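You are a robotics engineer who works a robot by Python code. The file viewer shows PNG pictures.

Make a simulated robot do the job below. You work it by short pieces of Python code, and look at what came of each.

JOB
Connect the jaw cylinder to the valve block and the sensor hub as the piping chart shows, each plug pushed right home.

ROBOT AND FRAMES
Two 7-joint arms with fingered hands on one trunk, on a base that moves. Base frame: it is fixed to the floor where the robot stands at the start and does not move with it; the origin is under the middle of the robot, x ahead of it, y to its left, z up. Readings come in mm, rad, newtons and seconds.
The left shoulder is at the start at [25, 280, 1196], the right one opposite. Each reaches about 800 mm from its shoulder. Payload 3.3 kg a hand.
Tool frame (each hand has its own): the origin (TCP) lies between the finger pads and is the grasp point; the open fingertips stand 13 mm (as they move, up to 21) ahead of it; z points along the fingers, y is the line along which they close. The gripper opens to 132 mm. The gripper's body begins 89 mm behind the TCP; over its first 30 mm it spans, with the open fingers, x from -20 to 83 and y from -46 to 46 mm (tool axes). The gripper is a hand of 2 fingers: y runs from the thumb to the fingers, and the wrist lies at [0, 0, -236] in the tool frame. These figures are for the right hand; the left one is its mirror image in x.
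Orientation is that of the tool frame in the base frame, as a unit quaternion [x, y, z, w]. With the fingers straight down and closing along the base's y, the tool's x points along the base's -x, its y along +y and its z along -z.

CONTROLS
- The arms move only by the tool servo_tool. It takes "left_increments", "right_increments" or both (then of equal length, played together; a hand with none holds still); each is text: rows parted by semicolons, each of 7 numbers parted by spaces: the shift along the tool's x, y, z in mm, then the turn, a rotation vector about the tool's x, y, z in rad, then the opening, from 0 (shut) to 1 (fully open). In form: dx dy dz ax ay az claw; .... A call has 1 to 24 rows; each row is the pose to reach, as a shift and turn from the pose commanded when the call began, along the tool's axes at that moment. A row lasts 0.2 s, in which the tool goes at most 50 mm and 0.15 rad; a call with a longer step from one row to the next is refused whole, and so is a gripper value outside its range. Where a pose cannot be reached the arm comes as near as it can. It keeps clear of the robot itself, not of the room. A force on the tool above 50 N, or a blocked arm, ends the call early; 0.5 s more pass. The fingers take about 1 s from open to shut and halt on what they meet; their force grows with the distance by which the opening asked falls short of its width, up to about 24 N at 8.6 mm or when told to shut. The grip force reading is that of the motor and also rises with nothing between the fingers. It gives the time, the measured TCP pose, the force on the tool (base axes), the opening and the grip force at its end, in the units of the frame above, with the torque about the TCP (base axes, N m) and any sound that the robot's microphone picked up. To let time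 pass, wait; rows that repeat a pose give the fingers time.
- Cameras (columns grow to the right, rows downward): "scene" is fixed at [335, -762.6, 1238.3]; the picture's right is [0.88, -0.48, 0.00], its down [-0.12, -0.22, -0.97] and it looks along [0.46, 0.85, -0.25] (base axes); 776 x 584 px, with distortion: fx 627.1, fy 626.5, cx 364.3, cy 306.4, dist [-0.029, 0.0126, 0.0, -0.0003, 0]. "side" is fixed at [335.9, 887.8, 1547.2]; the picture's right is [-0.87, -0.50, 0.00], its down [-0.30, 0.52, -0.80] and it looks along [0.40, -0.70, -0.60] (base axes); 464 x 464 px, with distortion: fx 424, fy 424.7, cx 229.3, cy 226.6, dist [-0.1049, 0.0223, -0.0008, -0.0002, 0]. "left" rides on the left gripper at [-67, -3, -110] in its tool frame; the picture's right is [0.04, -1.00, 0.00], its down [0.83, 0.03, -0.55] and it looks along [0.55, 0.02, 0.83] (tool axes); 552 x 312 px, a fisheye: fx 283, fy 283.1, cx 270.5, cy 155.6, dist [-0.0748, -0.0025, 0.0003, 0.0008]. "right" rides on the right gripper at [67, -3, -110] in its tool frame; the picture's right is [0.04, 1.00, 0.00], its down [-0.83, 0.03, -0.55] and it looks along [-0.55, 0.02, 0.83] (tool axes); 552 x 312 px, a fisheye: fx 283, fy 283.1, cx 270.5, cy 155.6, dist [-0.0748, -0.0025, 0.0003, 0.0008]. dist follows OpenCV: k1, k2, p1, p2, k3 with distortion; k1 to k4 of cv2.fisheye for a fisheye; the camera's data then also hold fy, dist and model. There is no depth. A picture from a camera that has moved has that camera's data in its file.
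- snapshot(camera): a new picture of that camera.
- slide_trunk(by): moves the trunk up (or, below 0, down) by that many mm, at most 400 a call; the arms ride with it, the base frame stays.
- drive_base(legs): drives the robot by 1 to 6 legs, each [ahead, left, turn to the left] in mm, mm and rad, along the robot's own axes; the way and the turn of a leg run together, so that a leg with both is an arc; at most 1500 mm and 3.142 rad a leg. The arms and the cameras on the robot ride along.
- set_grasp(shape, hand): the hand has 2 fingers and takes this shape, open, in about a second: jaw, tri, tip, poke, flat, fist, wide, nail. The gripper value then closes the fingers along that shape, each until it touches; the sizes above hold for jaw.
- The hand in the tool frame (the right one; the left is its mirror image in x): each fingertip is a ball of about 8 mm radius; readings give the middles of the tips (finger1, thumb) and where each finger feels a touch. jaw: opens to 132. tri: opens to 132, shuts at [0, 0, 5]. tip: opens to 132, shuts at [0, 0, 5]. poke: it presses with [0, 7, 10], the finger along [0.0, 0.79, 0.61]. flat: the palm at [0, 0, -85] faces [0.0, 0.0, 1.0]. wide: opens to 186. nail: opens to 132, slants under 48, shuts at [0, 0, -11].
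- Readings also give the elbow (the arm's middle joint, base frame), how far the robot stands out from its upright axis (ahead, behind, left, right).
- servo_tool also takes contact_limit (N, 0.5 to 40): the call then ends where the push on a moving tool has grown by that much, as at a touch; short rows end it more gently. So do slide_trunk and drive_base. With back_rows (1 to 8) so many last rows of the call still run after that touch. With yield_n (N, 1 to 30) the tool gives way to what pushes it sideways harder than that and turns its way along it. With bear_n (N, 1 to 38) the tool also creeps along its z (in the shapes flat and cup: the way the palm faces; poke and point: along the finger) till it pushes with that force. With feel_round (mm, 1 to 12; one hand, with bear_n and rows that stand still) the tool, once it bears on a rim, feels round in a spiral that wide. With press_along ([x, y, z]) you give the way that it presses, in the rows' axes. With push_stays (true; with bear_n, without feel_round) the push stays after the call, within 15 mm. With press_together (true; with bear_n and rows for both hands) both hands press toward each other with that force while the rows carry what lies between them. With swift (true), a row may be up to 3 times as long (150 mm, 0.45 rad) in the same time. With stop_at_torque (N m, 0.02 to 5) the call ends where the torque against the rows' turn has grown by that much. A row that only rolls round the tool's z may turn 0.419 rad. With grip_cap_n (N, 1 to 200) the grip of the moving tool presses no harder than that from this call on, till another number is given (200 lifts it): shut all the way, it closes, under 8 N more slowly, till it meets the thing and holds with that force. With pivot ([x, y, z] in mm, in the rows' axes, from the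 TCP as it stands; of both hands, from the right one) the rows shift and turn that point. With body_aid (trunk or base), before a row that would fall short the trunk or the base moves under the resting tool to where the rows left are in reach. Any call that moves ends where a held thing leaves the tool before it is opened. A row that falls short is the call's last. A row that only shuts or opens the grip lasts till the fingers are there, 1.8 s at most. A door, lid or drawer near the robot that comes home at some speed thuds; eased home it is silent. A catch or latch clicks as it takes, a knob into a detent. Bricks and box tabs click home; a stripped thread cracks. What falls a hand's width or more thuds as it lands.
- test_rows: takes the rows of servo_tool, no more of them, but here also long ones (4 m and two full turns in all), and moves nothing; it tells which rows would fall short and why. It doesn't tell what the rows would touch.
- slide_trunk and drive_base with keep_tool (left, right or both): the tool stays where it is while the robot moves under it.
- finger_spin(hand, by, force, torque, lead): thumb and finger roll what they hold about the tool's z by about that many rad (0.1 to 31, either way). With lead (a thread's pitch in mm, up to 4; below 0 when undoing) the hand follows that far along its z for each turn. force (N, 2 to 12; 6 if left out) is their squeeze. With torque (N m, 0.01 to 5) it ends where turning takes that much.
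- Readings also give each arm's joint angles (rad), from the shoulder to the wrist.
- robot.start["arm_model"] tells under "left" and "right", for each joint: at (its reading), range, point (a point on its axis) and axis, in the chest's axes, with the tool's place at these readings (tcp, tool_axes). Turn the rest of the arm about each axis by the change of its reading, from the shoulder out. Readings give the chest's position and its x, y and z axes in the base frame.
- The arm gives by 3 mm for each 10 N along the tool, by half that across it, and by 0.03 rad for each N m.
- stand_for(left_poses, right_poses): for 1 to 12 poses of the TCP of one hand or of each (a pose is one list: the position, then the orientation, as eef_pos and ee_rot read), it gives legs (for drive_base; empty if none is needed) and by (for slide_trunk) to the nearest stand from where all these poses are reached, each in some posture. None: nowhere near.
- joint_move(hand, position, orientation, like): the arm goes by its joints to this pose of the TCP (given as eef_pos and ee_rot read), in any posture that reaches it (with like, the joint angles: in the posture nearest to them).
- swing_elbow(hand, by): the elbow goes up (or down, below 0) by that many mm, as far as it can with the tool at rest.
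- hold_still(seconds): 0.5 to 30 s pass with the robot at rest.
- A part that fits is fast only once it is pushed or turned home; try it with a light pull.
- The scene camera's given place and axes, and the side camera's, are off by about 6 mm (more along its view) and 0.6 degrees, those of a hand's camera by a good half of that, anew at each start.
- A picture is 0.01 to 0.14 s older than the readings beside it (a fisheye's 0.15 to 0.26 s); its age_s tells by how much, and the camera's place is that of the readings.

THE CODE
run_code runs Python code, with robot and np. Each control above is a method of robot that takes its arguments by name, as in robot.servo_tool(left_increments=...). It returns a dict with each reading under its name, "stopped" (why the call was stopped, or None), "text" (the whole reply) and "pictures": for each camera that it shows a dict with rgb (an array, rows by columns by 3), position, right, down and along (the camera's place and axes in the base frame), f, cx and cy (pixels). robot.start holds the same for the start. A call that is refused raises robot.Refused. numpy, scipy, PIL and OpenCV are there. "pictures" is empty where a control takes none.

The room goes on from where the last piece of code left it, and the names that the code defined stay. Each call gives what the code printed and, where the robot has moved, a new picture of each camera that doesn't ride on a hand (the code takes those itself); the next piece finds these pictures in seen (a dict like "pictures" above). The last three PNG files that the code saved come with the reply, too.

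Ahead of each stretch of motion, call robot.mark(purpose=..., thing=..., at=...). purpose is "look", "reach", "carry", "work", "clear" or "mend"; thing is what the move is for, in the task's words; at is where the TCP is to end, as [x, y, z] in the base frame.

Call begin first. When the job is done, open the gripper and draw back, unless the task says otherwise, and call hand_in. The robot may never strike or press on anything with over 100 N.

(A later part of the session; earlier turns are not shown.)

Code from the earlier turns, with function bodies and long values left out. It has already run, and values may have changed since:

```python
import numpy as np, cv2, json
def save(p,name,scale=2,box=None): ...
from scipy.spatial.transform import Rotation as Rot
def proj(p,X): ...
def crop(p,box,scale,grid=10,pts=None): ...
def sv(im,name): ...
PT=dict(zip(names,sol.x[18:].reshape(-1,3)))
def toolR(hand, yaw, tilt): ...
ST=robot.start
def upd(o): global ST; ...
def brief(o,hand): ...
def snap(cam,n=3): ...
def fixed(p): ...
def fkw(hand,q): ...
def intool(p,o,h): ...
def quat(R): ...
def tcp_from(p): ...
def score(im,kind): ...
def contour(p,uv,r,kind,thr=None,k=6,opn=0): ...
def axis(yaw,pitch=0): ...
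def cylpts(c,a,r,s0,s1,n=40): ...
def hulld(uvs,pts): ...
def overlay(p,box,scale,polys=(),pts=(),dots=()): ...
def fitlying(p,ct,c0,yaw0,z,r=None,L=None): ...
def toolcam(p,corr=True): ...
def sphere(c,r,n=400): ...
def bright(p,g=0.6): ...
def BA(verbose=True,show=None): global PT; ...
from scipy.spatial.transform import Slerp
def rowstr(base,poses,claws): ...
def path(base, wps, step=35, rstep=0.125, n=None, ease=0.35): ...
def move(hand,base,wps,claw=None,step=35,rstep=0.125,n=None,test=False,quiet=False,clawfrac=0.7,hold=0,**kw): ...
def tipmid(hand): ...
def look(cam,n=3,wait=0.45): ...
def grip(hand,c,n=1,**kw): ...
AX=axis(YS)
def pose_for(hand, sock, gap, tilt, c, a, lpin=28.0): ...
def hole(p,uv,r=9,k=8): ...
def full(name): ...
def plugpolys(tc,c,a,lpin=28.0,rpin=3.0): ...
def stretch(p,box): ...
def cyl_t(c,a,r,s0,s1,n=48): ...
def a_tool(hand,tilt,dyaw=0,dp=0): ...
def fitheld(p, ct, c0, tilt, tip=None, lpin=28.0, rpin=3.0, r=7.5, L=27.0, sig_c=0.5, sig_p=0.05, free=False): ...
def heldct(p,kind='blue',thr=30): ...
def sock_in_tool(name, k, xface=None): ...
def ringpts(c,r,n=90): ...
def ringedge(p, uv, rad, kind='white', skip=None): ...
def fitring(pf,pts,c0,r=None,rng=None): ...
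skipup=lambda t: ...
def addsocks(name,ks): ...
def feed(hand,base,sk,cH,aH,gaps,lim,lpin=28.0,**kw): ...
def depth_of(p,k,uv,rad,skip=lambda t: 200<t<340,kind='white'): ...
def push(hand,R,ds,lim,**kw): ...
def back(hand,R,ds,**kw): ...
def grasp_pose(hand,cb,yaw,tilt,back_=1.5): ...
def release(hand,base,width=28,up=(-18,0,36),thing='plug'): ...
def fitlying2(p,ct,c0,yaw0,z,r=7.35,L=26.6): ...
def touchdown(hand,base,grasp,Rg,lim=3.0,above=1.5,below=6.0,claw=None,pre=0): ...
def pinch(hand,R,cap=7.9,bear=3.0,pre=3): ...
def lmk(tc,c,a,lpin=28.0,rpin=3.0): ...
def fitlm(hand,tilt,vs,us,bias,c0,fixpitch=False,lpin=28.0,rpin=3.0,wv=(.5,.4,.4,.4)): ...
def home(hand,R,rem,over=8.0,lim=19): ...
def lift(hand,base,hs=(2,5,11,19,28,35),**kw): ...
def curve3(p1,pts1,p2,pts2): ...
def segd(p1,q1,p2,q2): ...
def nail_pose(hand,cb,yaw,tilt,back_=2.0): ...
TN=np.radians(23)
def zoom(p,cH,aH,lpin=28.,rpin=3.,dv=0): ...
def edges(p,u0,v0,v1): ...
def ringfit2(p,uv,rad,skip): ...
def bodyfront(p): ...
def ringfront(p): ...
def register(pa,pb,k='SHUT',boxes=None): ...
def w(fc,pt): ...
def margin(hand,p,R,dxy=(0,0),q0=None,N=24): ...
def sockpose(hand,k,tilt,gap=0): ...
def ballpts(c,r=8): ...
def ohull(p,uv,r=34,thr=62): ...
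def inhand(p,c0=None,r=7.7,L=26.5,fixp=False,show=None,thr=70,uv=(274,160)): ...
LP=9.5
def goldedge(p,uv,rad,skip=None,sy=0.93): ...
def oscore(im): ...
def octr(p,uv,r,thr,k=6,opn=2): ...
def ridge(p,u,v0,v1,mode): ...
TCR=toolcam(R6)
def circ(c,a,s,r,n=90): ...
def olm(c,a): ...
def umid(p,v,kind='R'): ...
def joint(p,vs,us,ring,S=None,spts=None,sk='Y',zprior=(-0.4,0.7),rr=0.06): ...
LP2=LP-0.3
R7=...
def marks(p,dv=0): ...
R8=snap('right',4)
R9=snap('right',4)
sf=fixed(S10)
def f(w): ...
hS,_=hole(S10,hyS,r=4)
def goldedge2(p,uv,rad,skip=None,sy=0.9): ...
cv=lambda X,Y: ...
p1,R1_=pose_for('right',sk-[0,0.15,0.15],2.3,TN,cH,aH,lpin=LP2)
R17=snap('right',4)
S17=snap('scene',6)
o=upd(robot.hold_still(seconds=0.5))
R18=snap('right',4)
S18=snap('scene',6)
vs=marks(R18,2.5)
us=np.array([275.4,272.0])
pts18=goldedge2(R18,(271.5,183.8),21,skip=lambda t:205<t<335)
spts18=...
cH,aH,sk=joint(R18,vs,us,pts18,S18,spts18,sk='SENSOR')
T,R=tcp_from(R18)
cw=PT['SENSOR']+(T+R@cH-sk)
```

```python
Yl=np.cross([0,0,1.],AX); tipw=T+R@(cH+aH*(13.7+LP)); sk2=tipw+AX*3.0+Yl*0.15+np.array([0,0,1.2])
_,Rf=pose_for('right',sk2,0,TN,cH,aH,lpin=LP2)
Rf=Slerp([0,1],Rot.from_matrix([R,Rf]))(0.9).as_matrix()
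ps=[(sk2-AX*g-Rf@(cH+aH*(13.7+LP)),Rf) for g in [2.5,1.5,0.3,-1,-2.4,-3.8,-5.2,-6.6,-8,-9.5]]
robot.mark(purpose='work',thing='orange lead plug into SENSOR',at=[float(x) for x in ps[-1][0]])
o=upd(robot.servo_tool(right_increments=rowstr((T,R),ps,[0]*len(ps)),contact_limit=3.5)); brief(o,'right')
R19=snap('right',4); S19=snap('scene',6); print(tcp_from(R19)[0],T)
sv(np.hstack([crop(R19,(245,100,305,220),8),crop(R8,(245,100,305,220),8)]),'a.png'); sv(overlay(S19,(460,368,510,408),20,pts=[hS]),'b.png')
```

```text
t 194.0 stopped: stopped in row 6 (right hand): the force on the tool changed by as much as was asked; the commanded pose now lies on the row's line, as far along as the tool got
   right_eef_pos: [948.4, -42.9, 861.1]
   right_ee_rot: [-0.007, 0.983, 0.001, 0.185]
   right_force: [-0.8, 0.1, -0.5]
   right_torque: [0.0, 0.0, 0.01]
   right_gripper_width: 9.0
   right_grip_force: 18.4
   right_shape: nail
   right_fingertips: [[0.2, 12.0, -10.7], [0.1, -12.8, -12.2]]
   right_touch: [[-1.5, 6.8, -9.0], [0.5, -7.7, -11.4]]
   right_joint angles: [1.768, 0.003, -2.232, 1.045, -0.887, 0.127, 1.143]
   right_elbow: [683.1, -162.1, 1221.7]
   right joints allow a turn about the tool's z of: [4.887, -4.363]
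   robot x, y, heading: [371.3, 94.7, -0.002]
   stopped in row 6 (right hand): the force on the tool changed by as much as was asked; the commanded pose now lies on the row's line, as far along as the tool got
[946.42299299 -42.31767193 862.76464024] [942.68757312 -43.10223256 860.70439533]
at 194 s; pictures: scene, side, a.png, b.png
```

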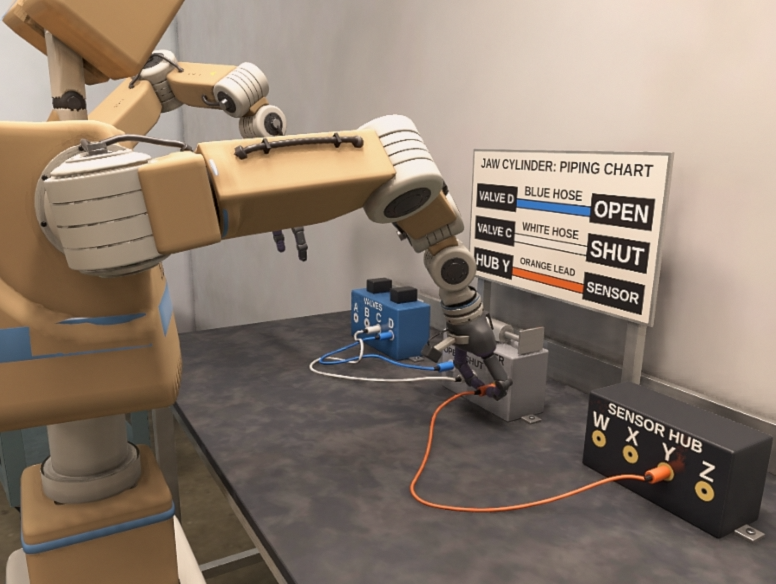

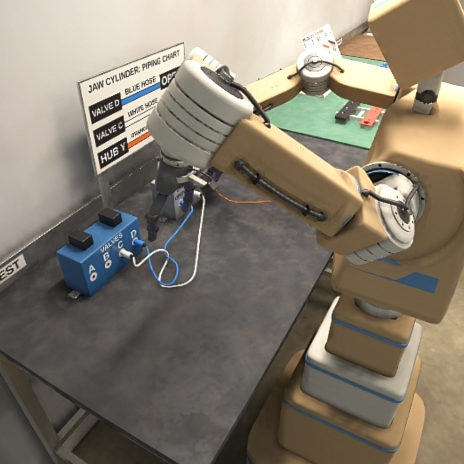

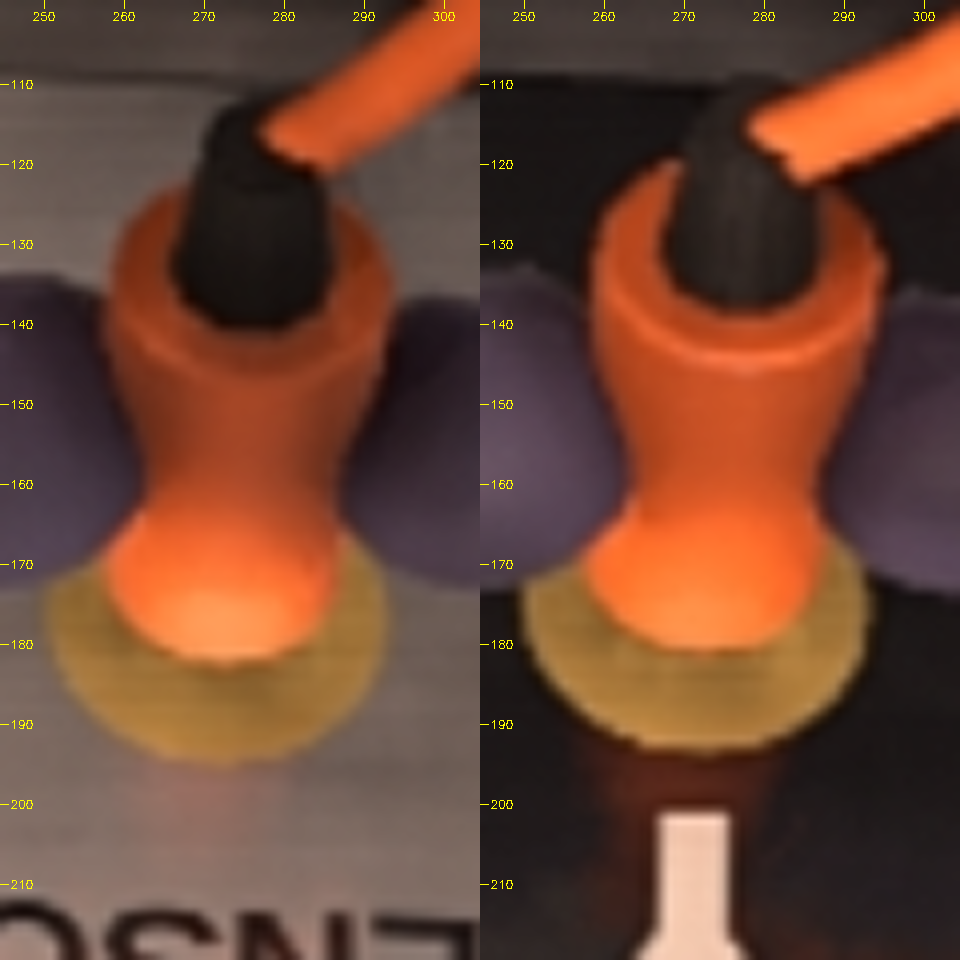

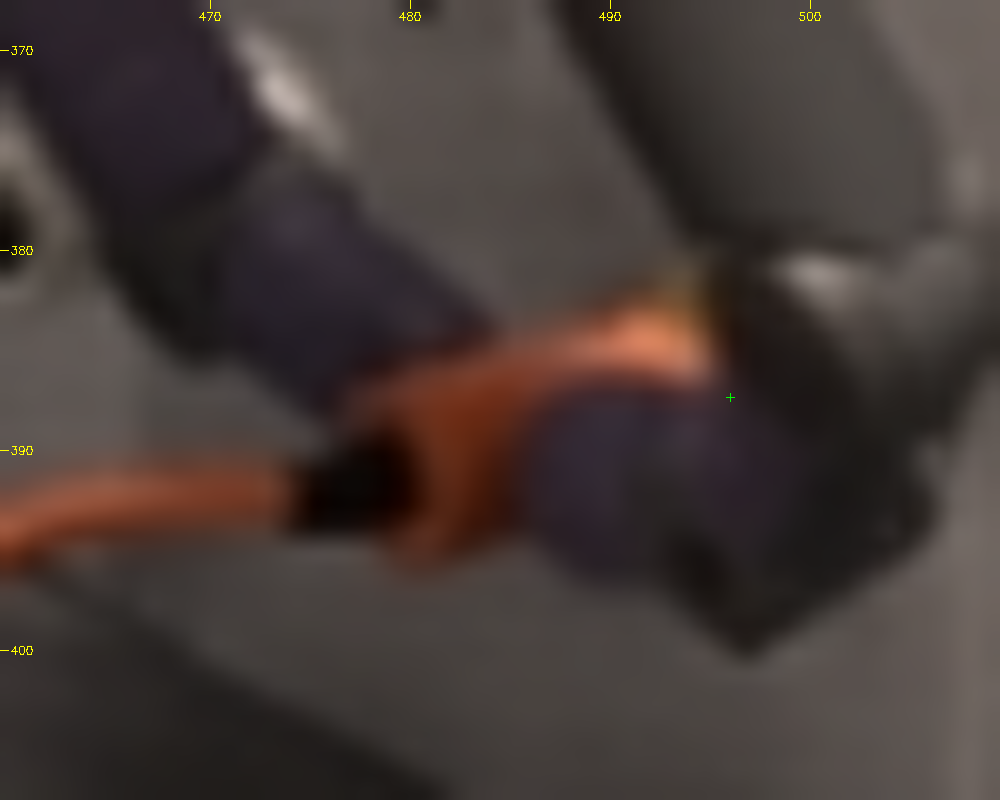

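```python
T,R=tcp_from(R19)
o=home('right',R,7.3,over=8.0,lim=18)
R20=snap('right',4); S20=snap('scene',6); print(tcp_from(R20)[0],T)
sv(np.hstack([crop(R20,(245,100,305,220),8),crop(R9,(245,100,305,220),8)]),'a.png')
```

```text
[ 0.5  3.   6.   9.  10.3 11.5 12.8 14.  15.3]
t 196.6 stopped: stopped in row 9 (right hand): the force on the tool changed by as much as was asked; the commanded pose now lies on the row's line, as far along as the tool got
   right_eef_pos: [955.0, -43.4, 861.0]
   right_ee_rot: [-0.008, 0.984, 0.0, 0.179]
   right_force: [-5.2, -1.0, -0.1]
   right_torque: [0.03, -0.07, -0.01]
   right_gripper_width: 9.0
   right_grip_force: 24.2
   right_shape: nail
   right_fingertips: [[-0.3, 12.0, -11.8], [0.1, -12.8, -12.2]]
   right_touch: [[-0.3, 6.9, -9.5], [0.0, -8.0, -10.0]]
   right_joint angles: [1.738, -0.026, -2.208, 0.929, -0.92, 0.169, 1.068]
   right_elbow: [685.3, -157.8, 1211.2]
   right joints allow a turn about the tool's z of: [4.887, -4.363]
   robot x, y, heading: [371.4, 94.7, -0.002]
   heard: snap
   stopped in row 9 (right hand): the force on the tool changed by as much as was asked; the commanded pose now lies on the row's line, as far along as the tool got
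[954.20209617 -40.77967454 862.40347902] [946.42299299 -42.31767193 862.76464024]
at 197 s; pictures: scene, side, a.png
```

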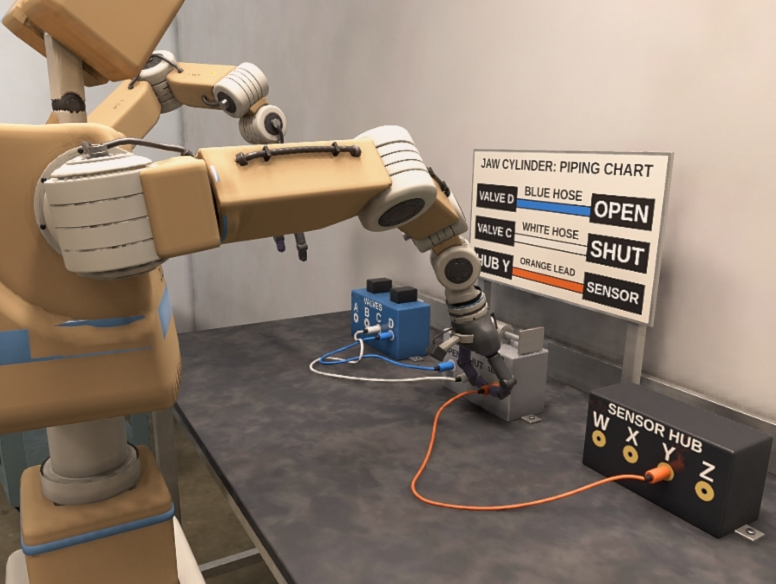

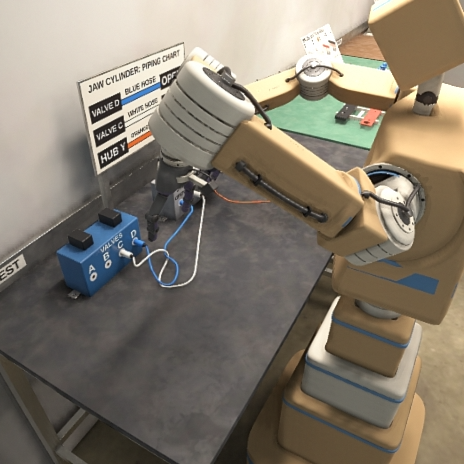

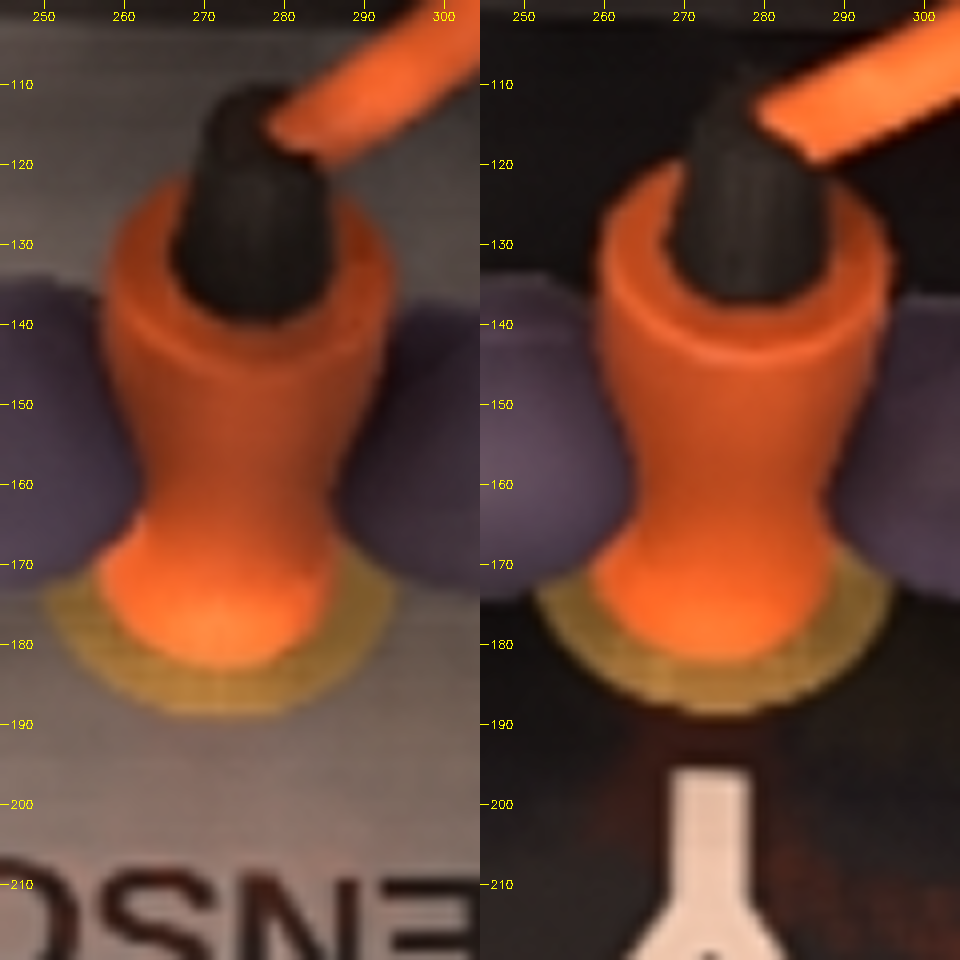

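```python
o=back('right',R,[-1.0,-1.9,-1.9,-1.9]); f0=o['right_mean force'][0]
d=float(np.clip((3.0-f0)*0.32,0.0,1.6)); print(f0,d)
if f0<2.2: o=back('right',R,[-d,-d,-d])
R21=snap('right',4); print(tcp_from(R21)[0])
sv(np.hstack([crop(R20,(245,100,305,220),8),crop(R21,(245,100,305,220),8)]),'a.png')
```

```text
t 197.4 stopped: None
   right_eef_pos: [954.7, -43.3, 861.4]
   right_ee_rot: [-0.008, 0.983, 0.002, 0.184]
   right_force: [-2.3, -1.5, -0.8]
   right_mean force: [-1.52, -1.67, 0.01]
   right_torque: [0.04, -0.01, 0.0]
   right_gripper_width: 8.6
   right_grip_force: 23.5
   right_shape: nail
   right_fingertips: [[0.0, 11.9, -10.6], [0.1, -12.8, -12.2]]
   right_touch: [[-0.8, 7.4, -9.4], [-0.5, -8.0, -10.3]]
   right_joint angles: [1.744, -0.01, -2.199, 0.963, -0.916, 0.141, 1.08]
   right_elbow: [686.7, -156.2, 1212.8]
   right joints allow a turn about the tool's z of: [4.887, -4.363]
   robot x, y, heading: [371.4, 94.7, -0.002]
-1.52 1.4464
t 198.5 stopped: None
   right_eef_pos: [955.1, -43.1, 861.0]
   right_ee_rot: [-0.008, 0.983, 0.002, 0.185]
   right_force: [4.1, -0.8, 1.1]
   right_mean force: [1.98, -0.72, 0.67]
   right_torque: [0.0, 0.03, 0.0]
   right_gripper_width: 8.6
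   right_grip_force: 22.7
   right_shape: nail
   right_fingertips: [[0.0, 11.9, -10.6], [0.1, -12.8, -12.2]]
   right_touch: [[0.5, 7.7, -9.5], [-0.6, -7.6, -10.7]]
   right_joint angles: [1.747, -0.005, -2.194, 0.979, -0.918, 0.133, 1.086]
   right_elbow: [687.1, -161.9, 1213.7]
   right joints allow a turn about the tool's z of: [4.887, -4.363]
   robot x, y, heading: [371.3, 94.7, -0.002]
[953.65817753 -42.32578324 861.98550557]
at 198 s; pictures: scene, side, a.png
```

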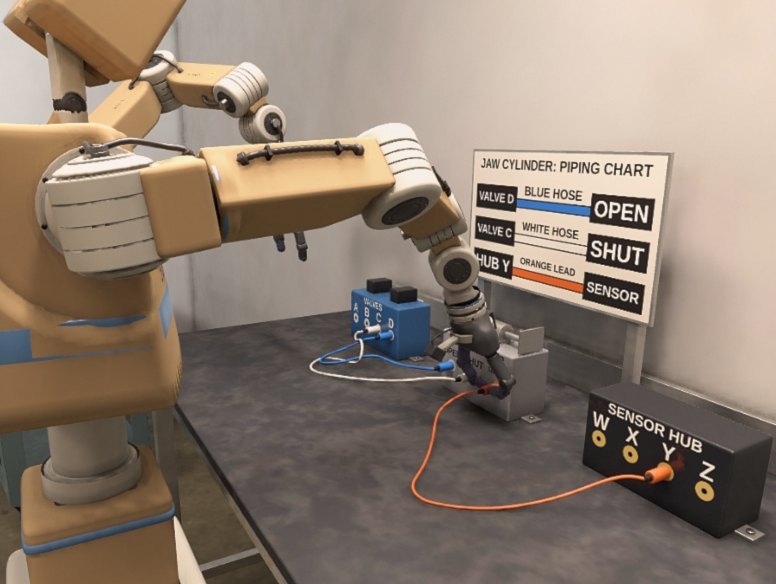

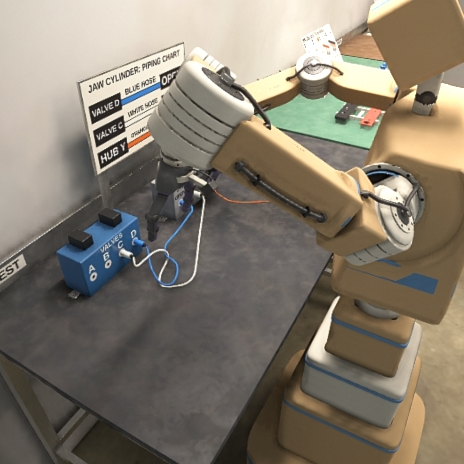

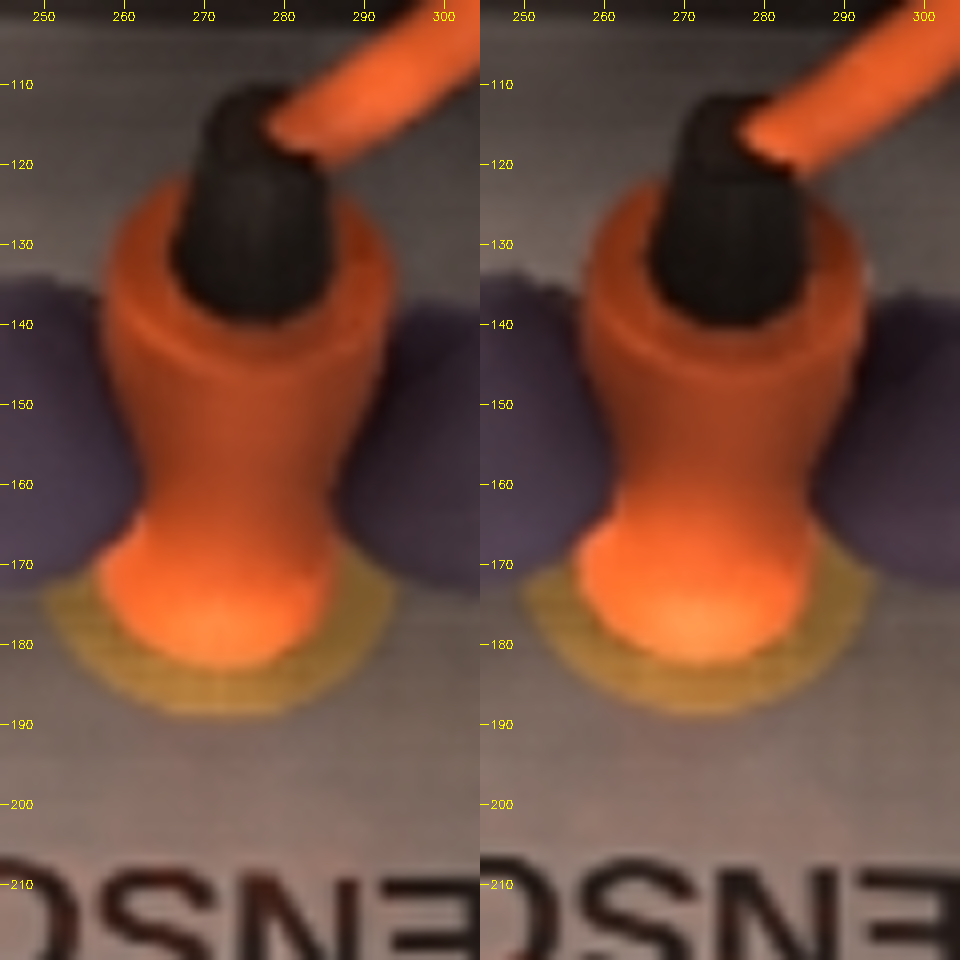

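```python
T,R=tcp_from(R21); b=(np.array([953.5,-42.8,861.5]),R); up=np.array([-17,0,46.])
wps=[(np.array([885,-70,985.]),R),(np.array([780,-170,1050.]),toolR('right',0,np.radians(12)))]
o=move('right',b,[(b[0]+up,R)]+wps,test=True,step=40)
b2=release('right',b,width=22,up=up,thing='orange plug in SENSOR')
R22=snap('right',3); save(R22,'a.png',2.2)
if not ST['stopped'] and 'every row is in reach' in o['text']:
    robot.mark(purpose='clear',thing='orange lead',at=[780,-170,1050])
    o=move('right',b2,wps,claw=0.7,clawfrac=1.0,step=40,hold=1)
    R23=snap('right',4); save(R23,'b.png',2.2)
```

```text
9 rows: every row is in reach
right fingertips at the last pose, as now bent (base frame): [[778.0, -158.0, 1060.0], [778.0, -183.0, 1061.0]]
t 200.8 stopped: None
   right_eef_pos: [937.4, -43.8, 908.2]
   right_ee_rot: [-0.008, 0.983, 0.001, 0.185]
   right_force: [0.2, 0.3, 0.3]
   right_torque: [-0.01, 0.0, 0.0]
   right_gripper_width: 22.4
   right_grip_force: 0.0
   right_shape: nail
   right_fingertips: [[-0.5, 18.7, -11.5], [0.6, -20.8, -11.9]]
   right_joint angles: [1.864, 0.065, -2.115, 1.164, -1.011, 0.108, 1.145]
   right_elbow: [679.0, -181.5, 1251.8]
   right joints allow a turn about the tool's z of: [2.269, -4.363]
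   robot x, y, heading: [371.3, 94.7, -0.002]
9 rows
t 208.3 stopped: None
   right_eef_pos: [779.4, -169.1, 1048.6]
   right_ee_rot: [0.002, 0.995, 0.001, 0.104]
   right_force: [-0.5, 0.6, 0.3]
   right_torque: [-0.04, -0.03, 0.0]
   right_gripper_width: 87.2
   right_grip_force: 0.1
   right_shape: nail
   right_fingertips: [[-0.4, 54.5, 5.1], [0.4, -54.0, 3.9]]
   right_joint angles: [2.41, 0.604, -2.054, 1.955, -1.274, 0.403, 1.295]
   right_elbow: [579.4, -331.3, 1361.5]
   right joints allow a turn about the tool's z of: [1.745, -4.363]
   robot x, y, heading: [371.3, 94.7, -0.002]
at 208 s; pictures: scene, side, a.png, b.png
```

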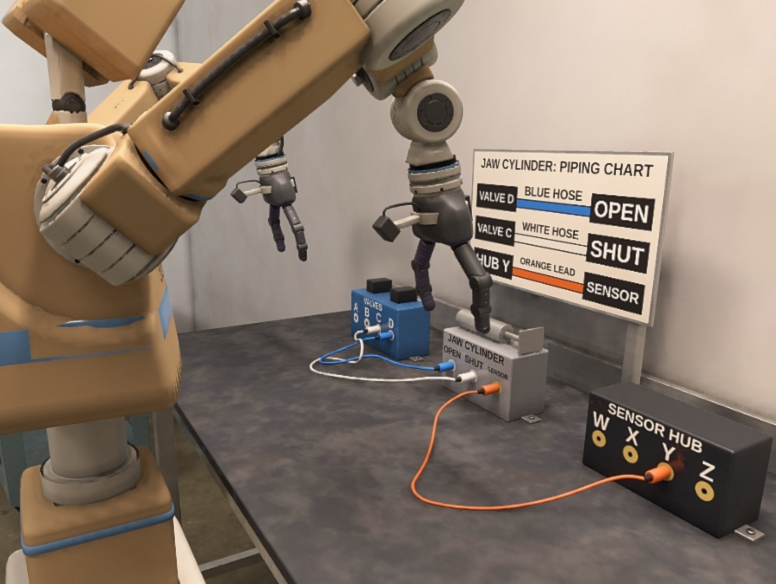

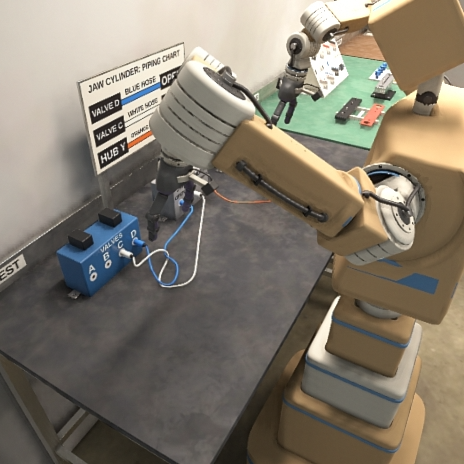

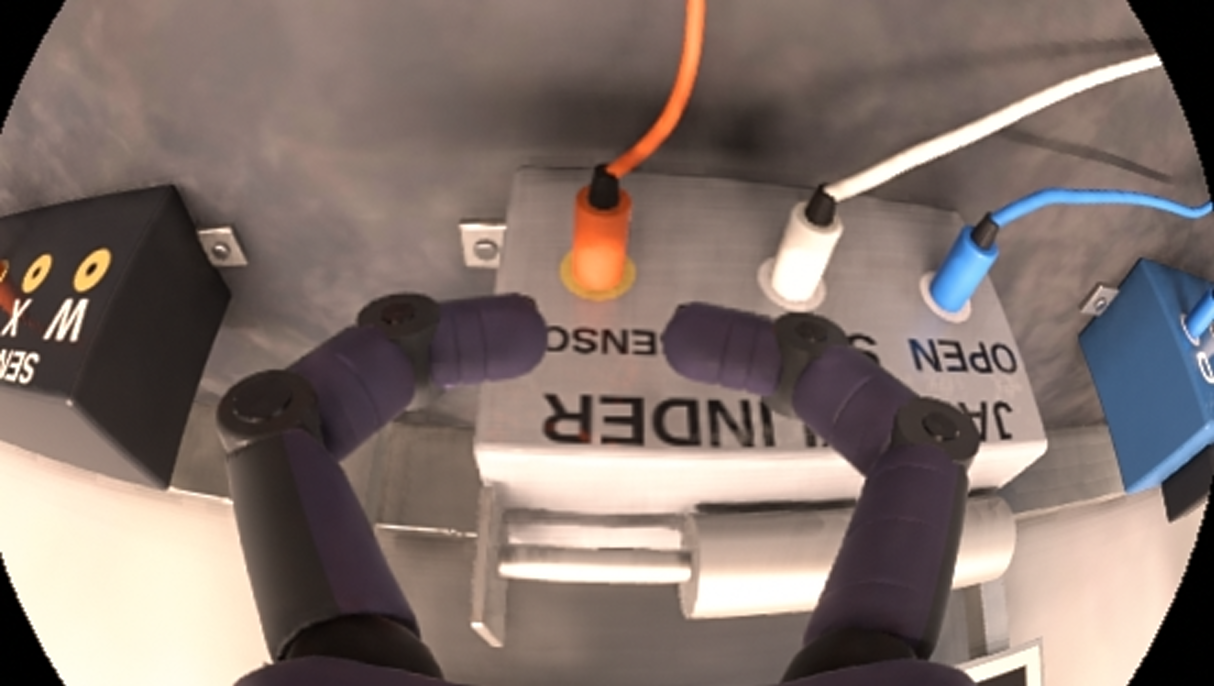

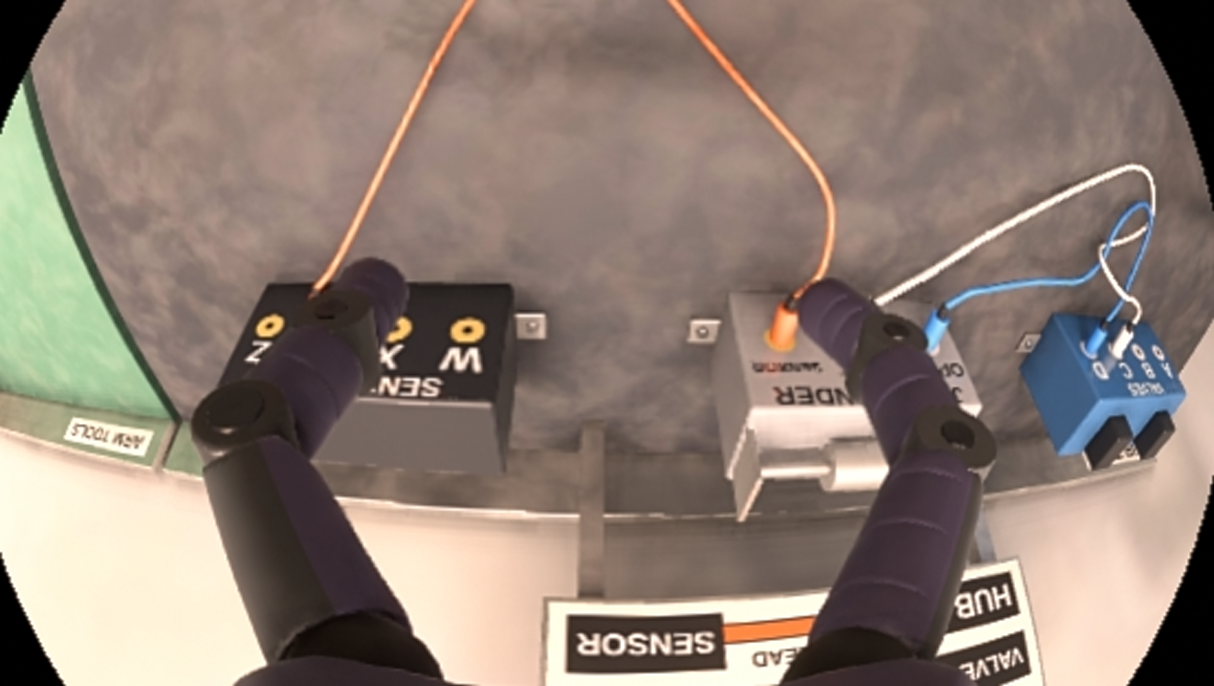

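```python
SF=snap('scene',8); SD=snap('side',8); LF=snap('left',4)
def tile(p,k,r=22,sc=9):
    pf=fixed(p); uv=proj(pf,PT[k]-AX*14)[0]; x,y=int(uv[0]),int(uv[1])
    im=overlay(p,(x-r,y-r,x+r,y+r),sc,[proj(pf,cylpts(PT[k]-AX*14,AX,7.5,-13.8,13.8))]); cv2.putText(im,k,(40,r*2*sc-10),0,.7,(0,255,0),2); return im
sv(np.vstack([np.hstack([tile(SF,k) for k in ('C','Dv','OPEN')]),np.hstack([tile(SF,k) for k in ('SHUT','SENSOR','Y')])]),'a.png')
sv(np.hstack([tile(SD,k,r=22,sc=12) for k in ('C','Dv')]),'b.png'); save(LF,'c.png',2.2)
```

```text
at 208 s; pictures: a.png, b.png, c.png
```

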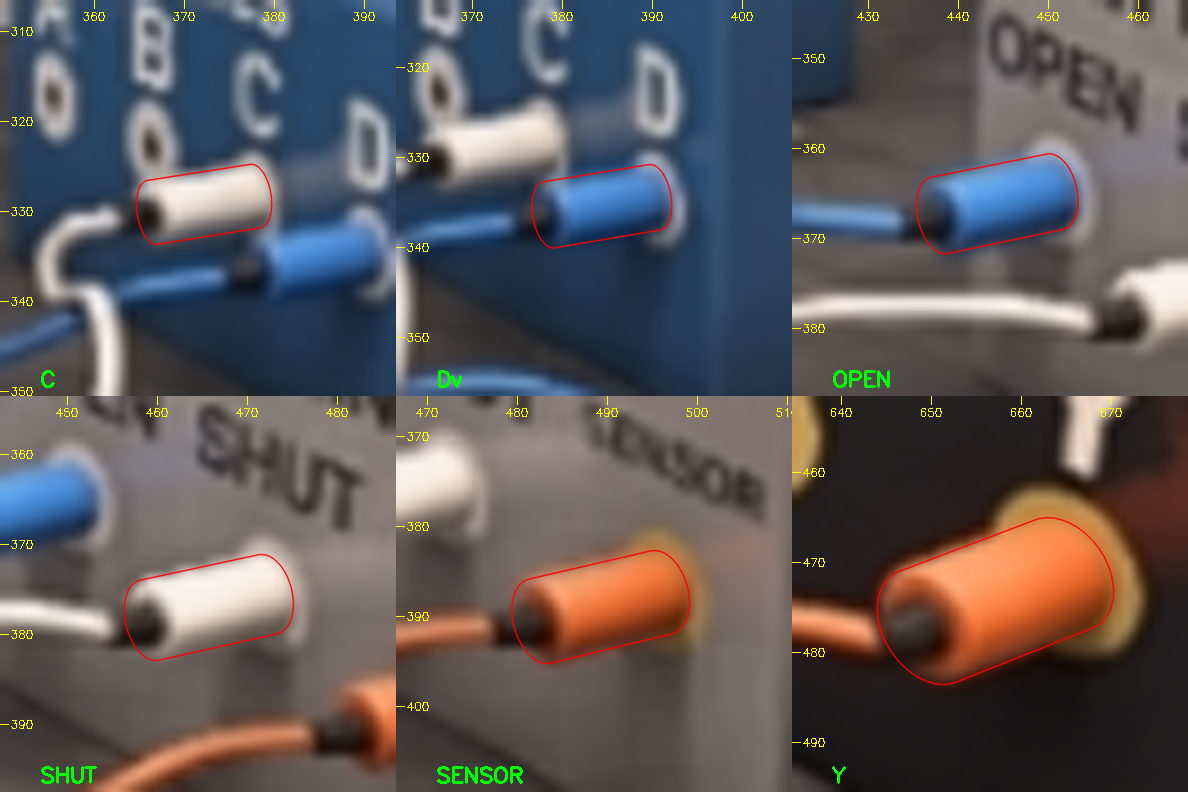

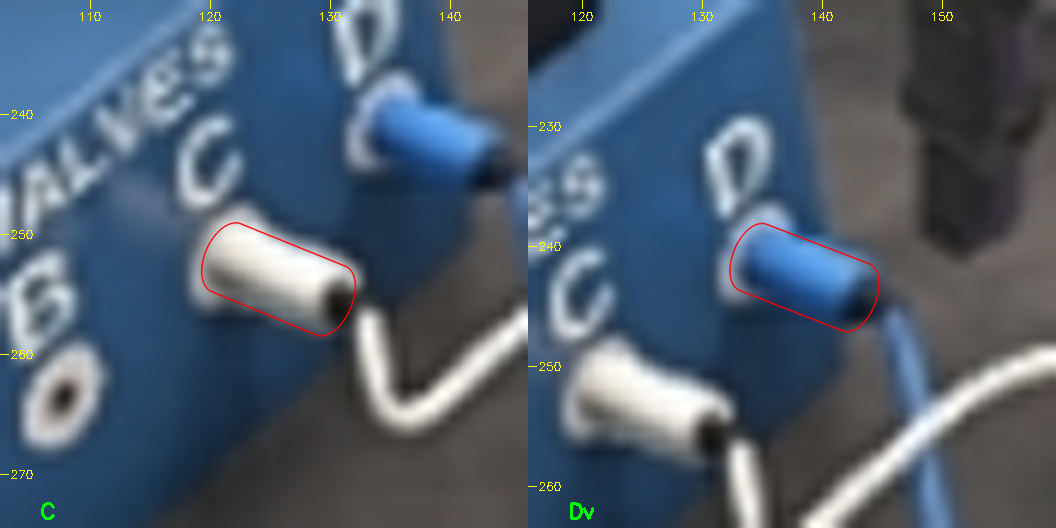

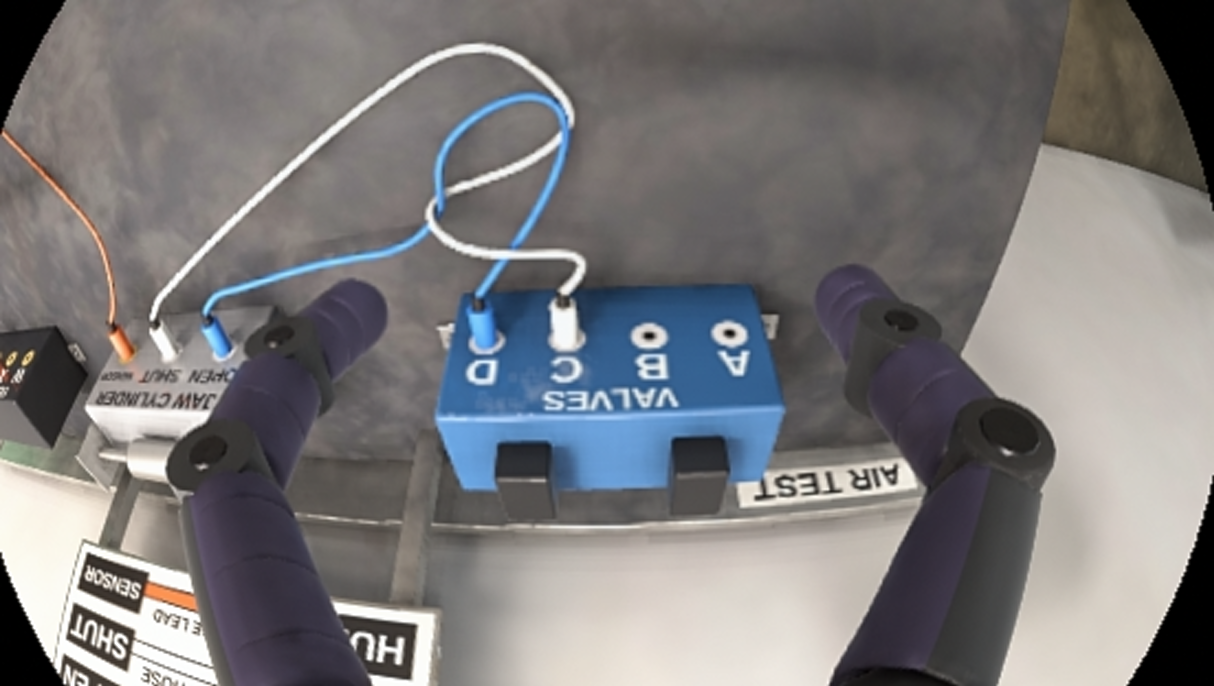

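Request:
hand_in()

```text
Handed in.
```

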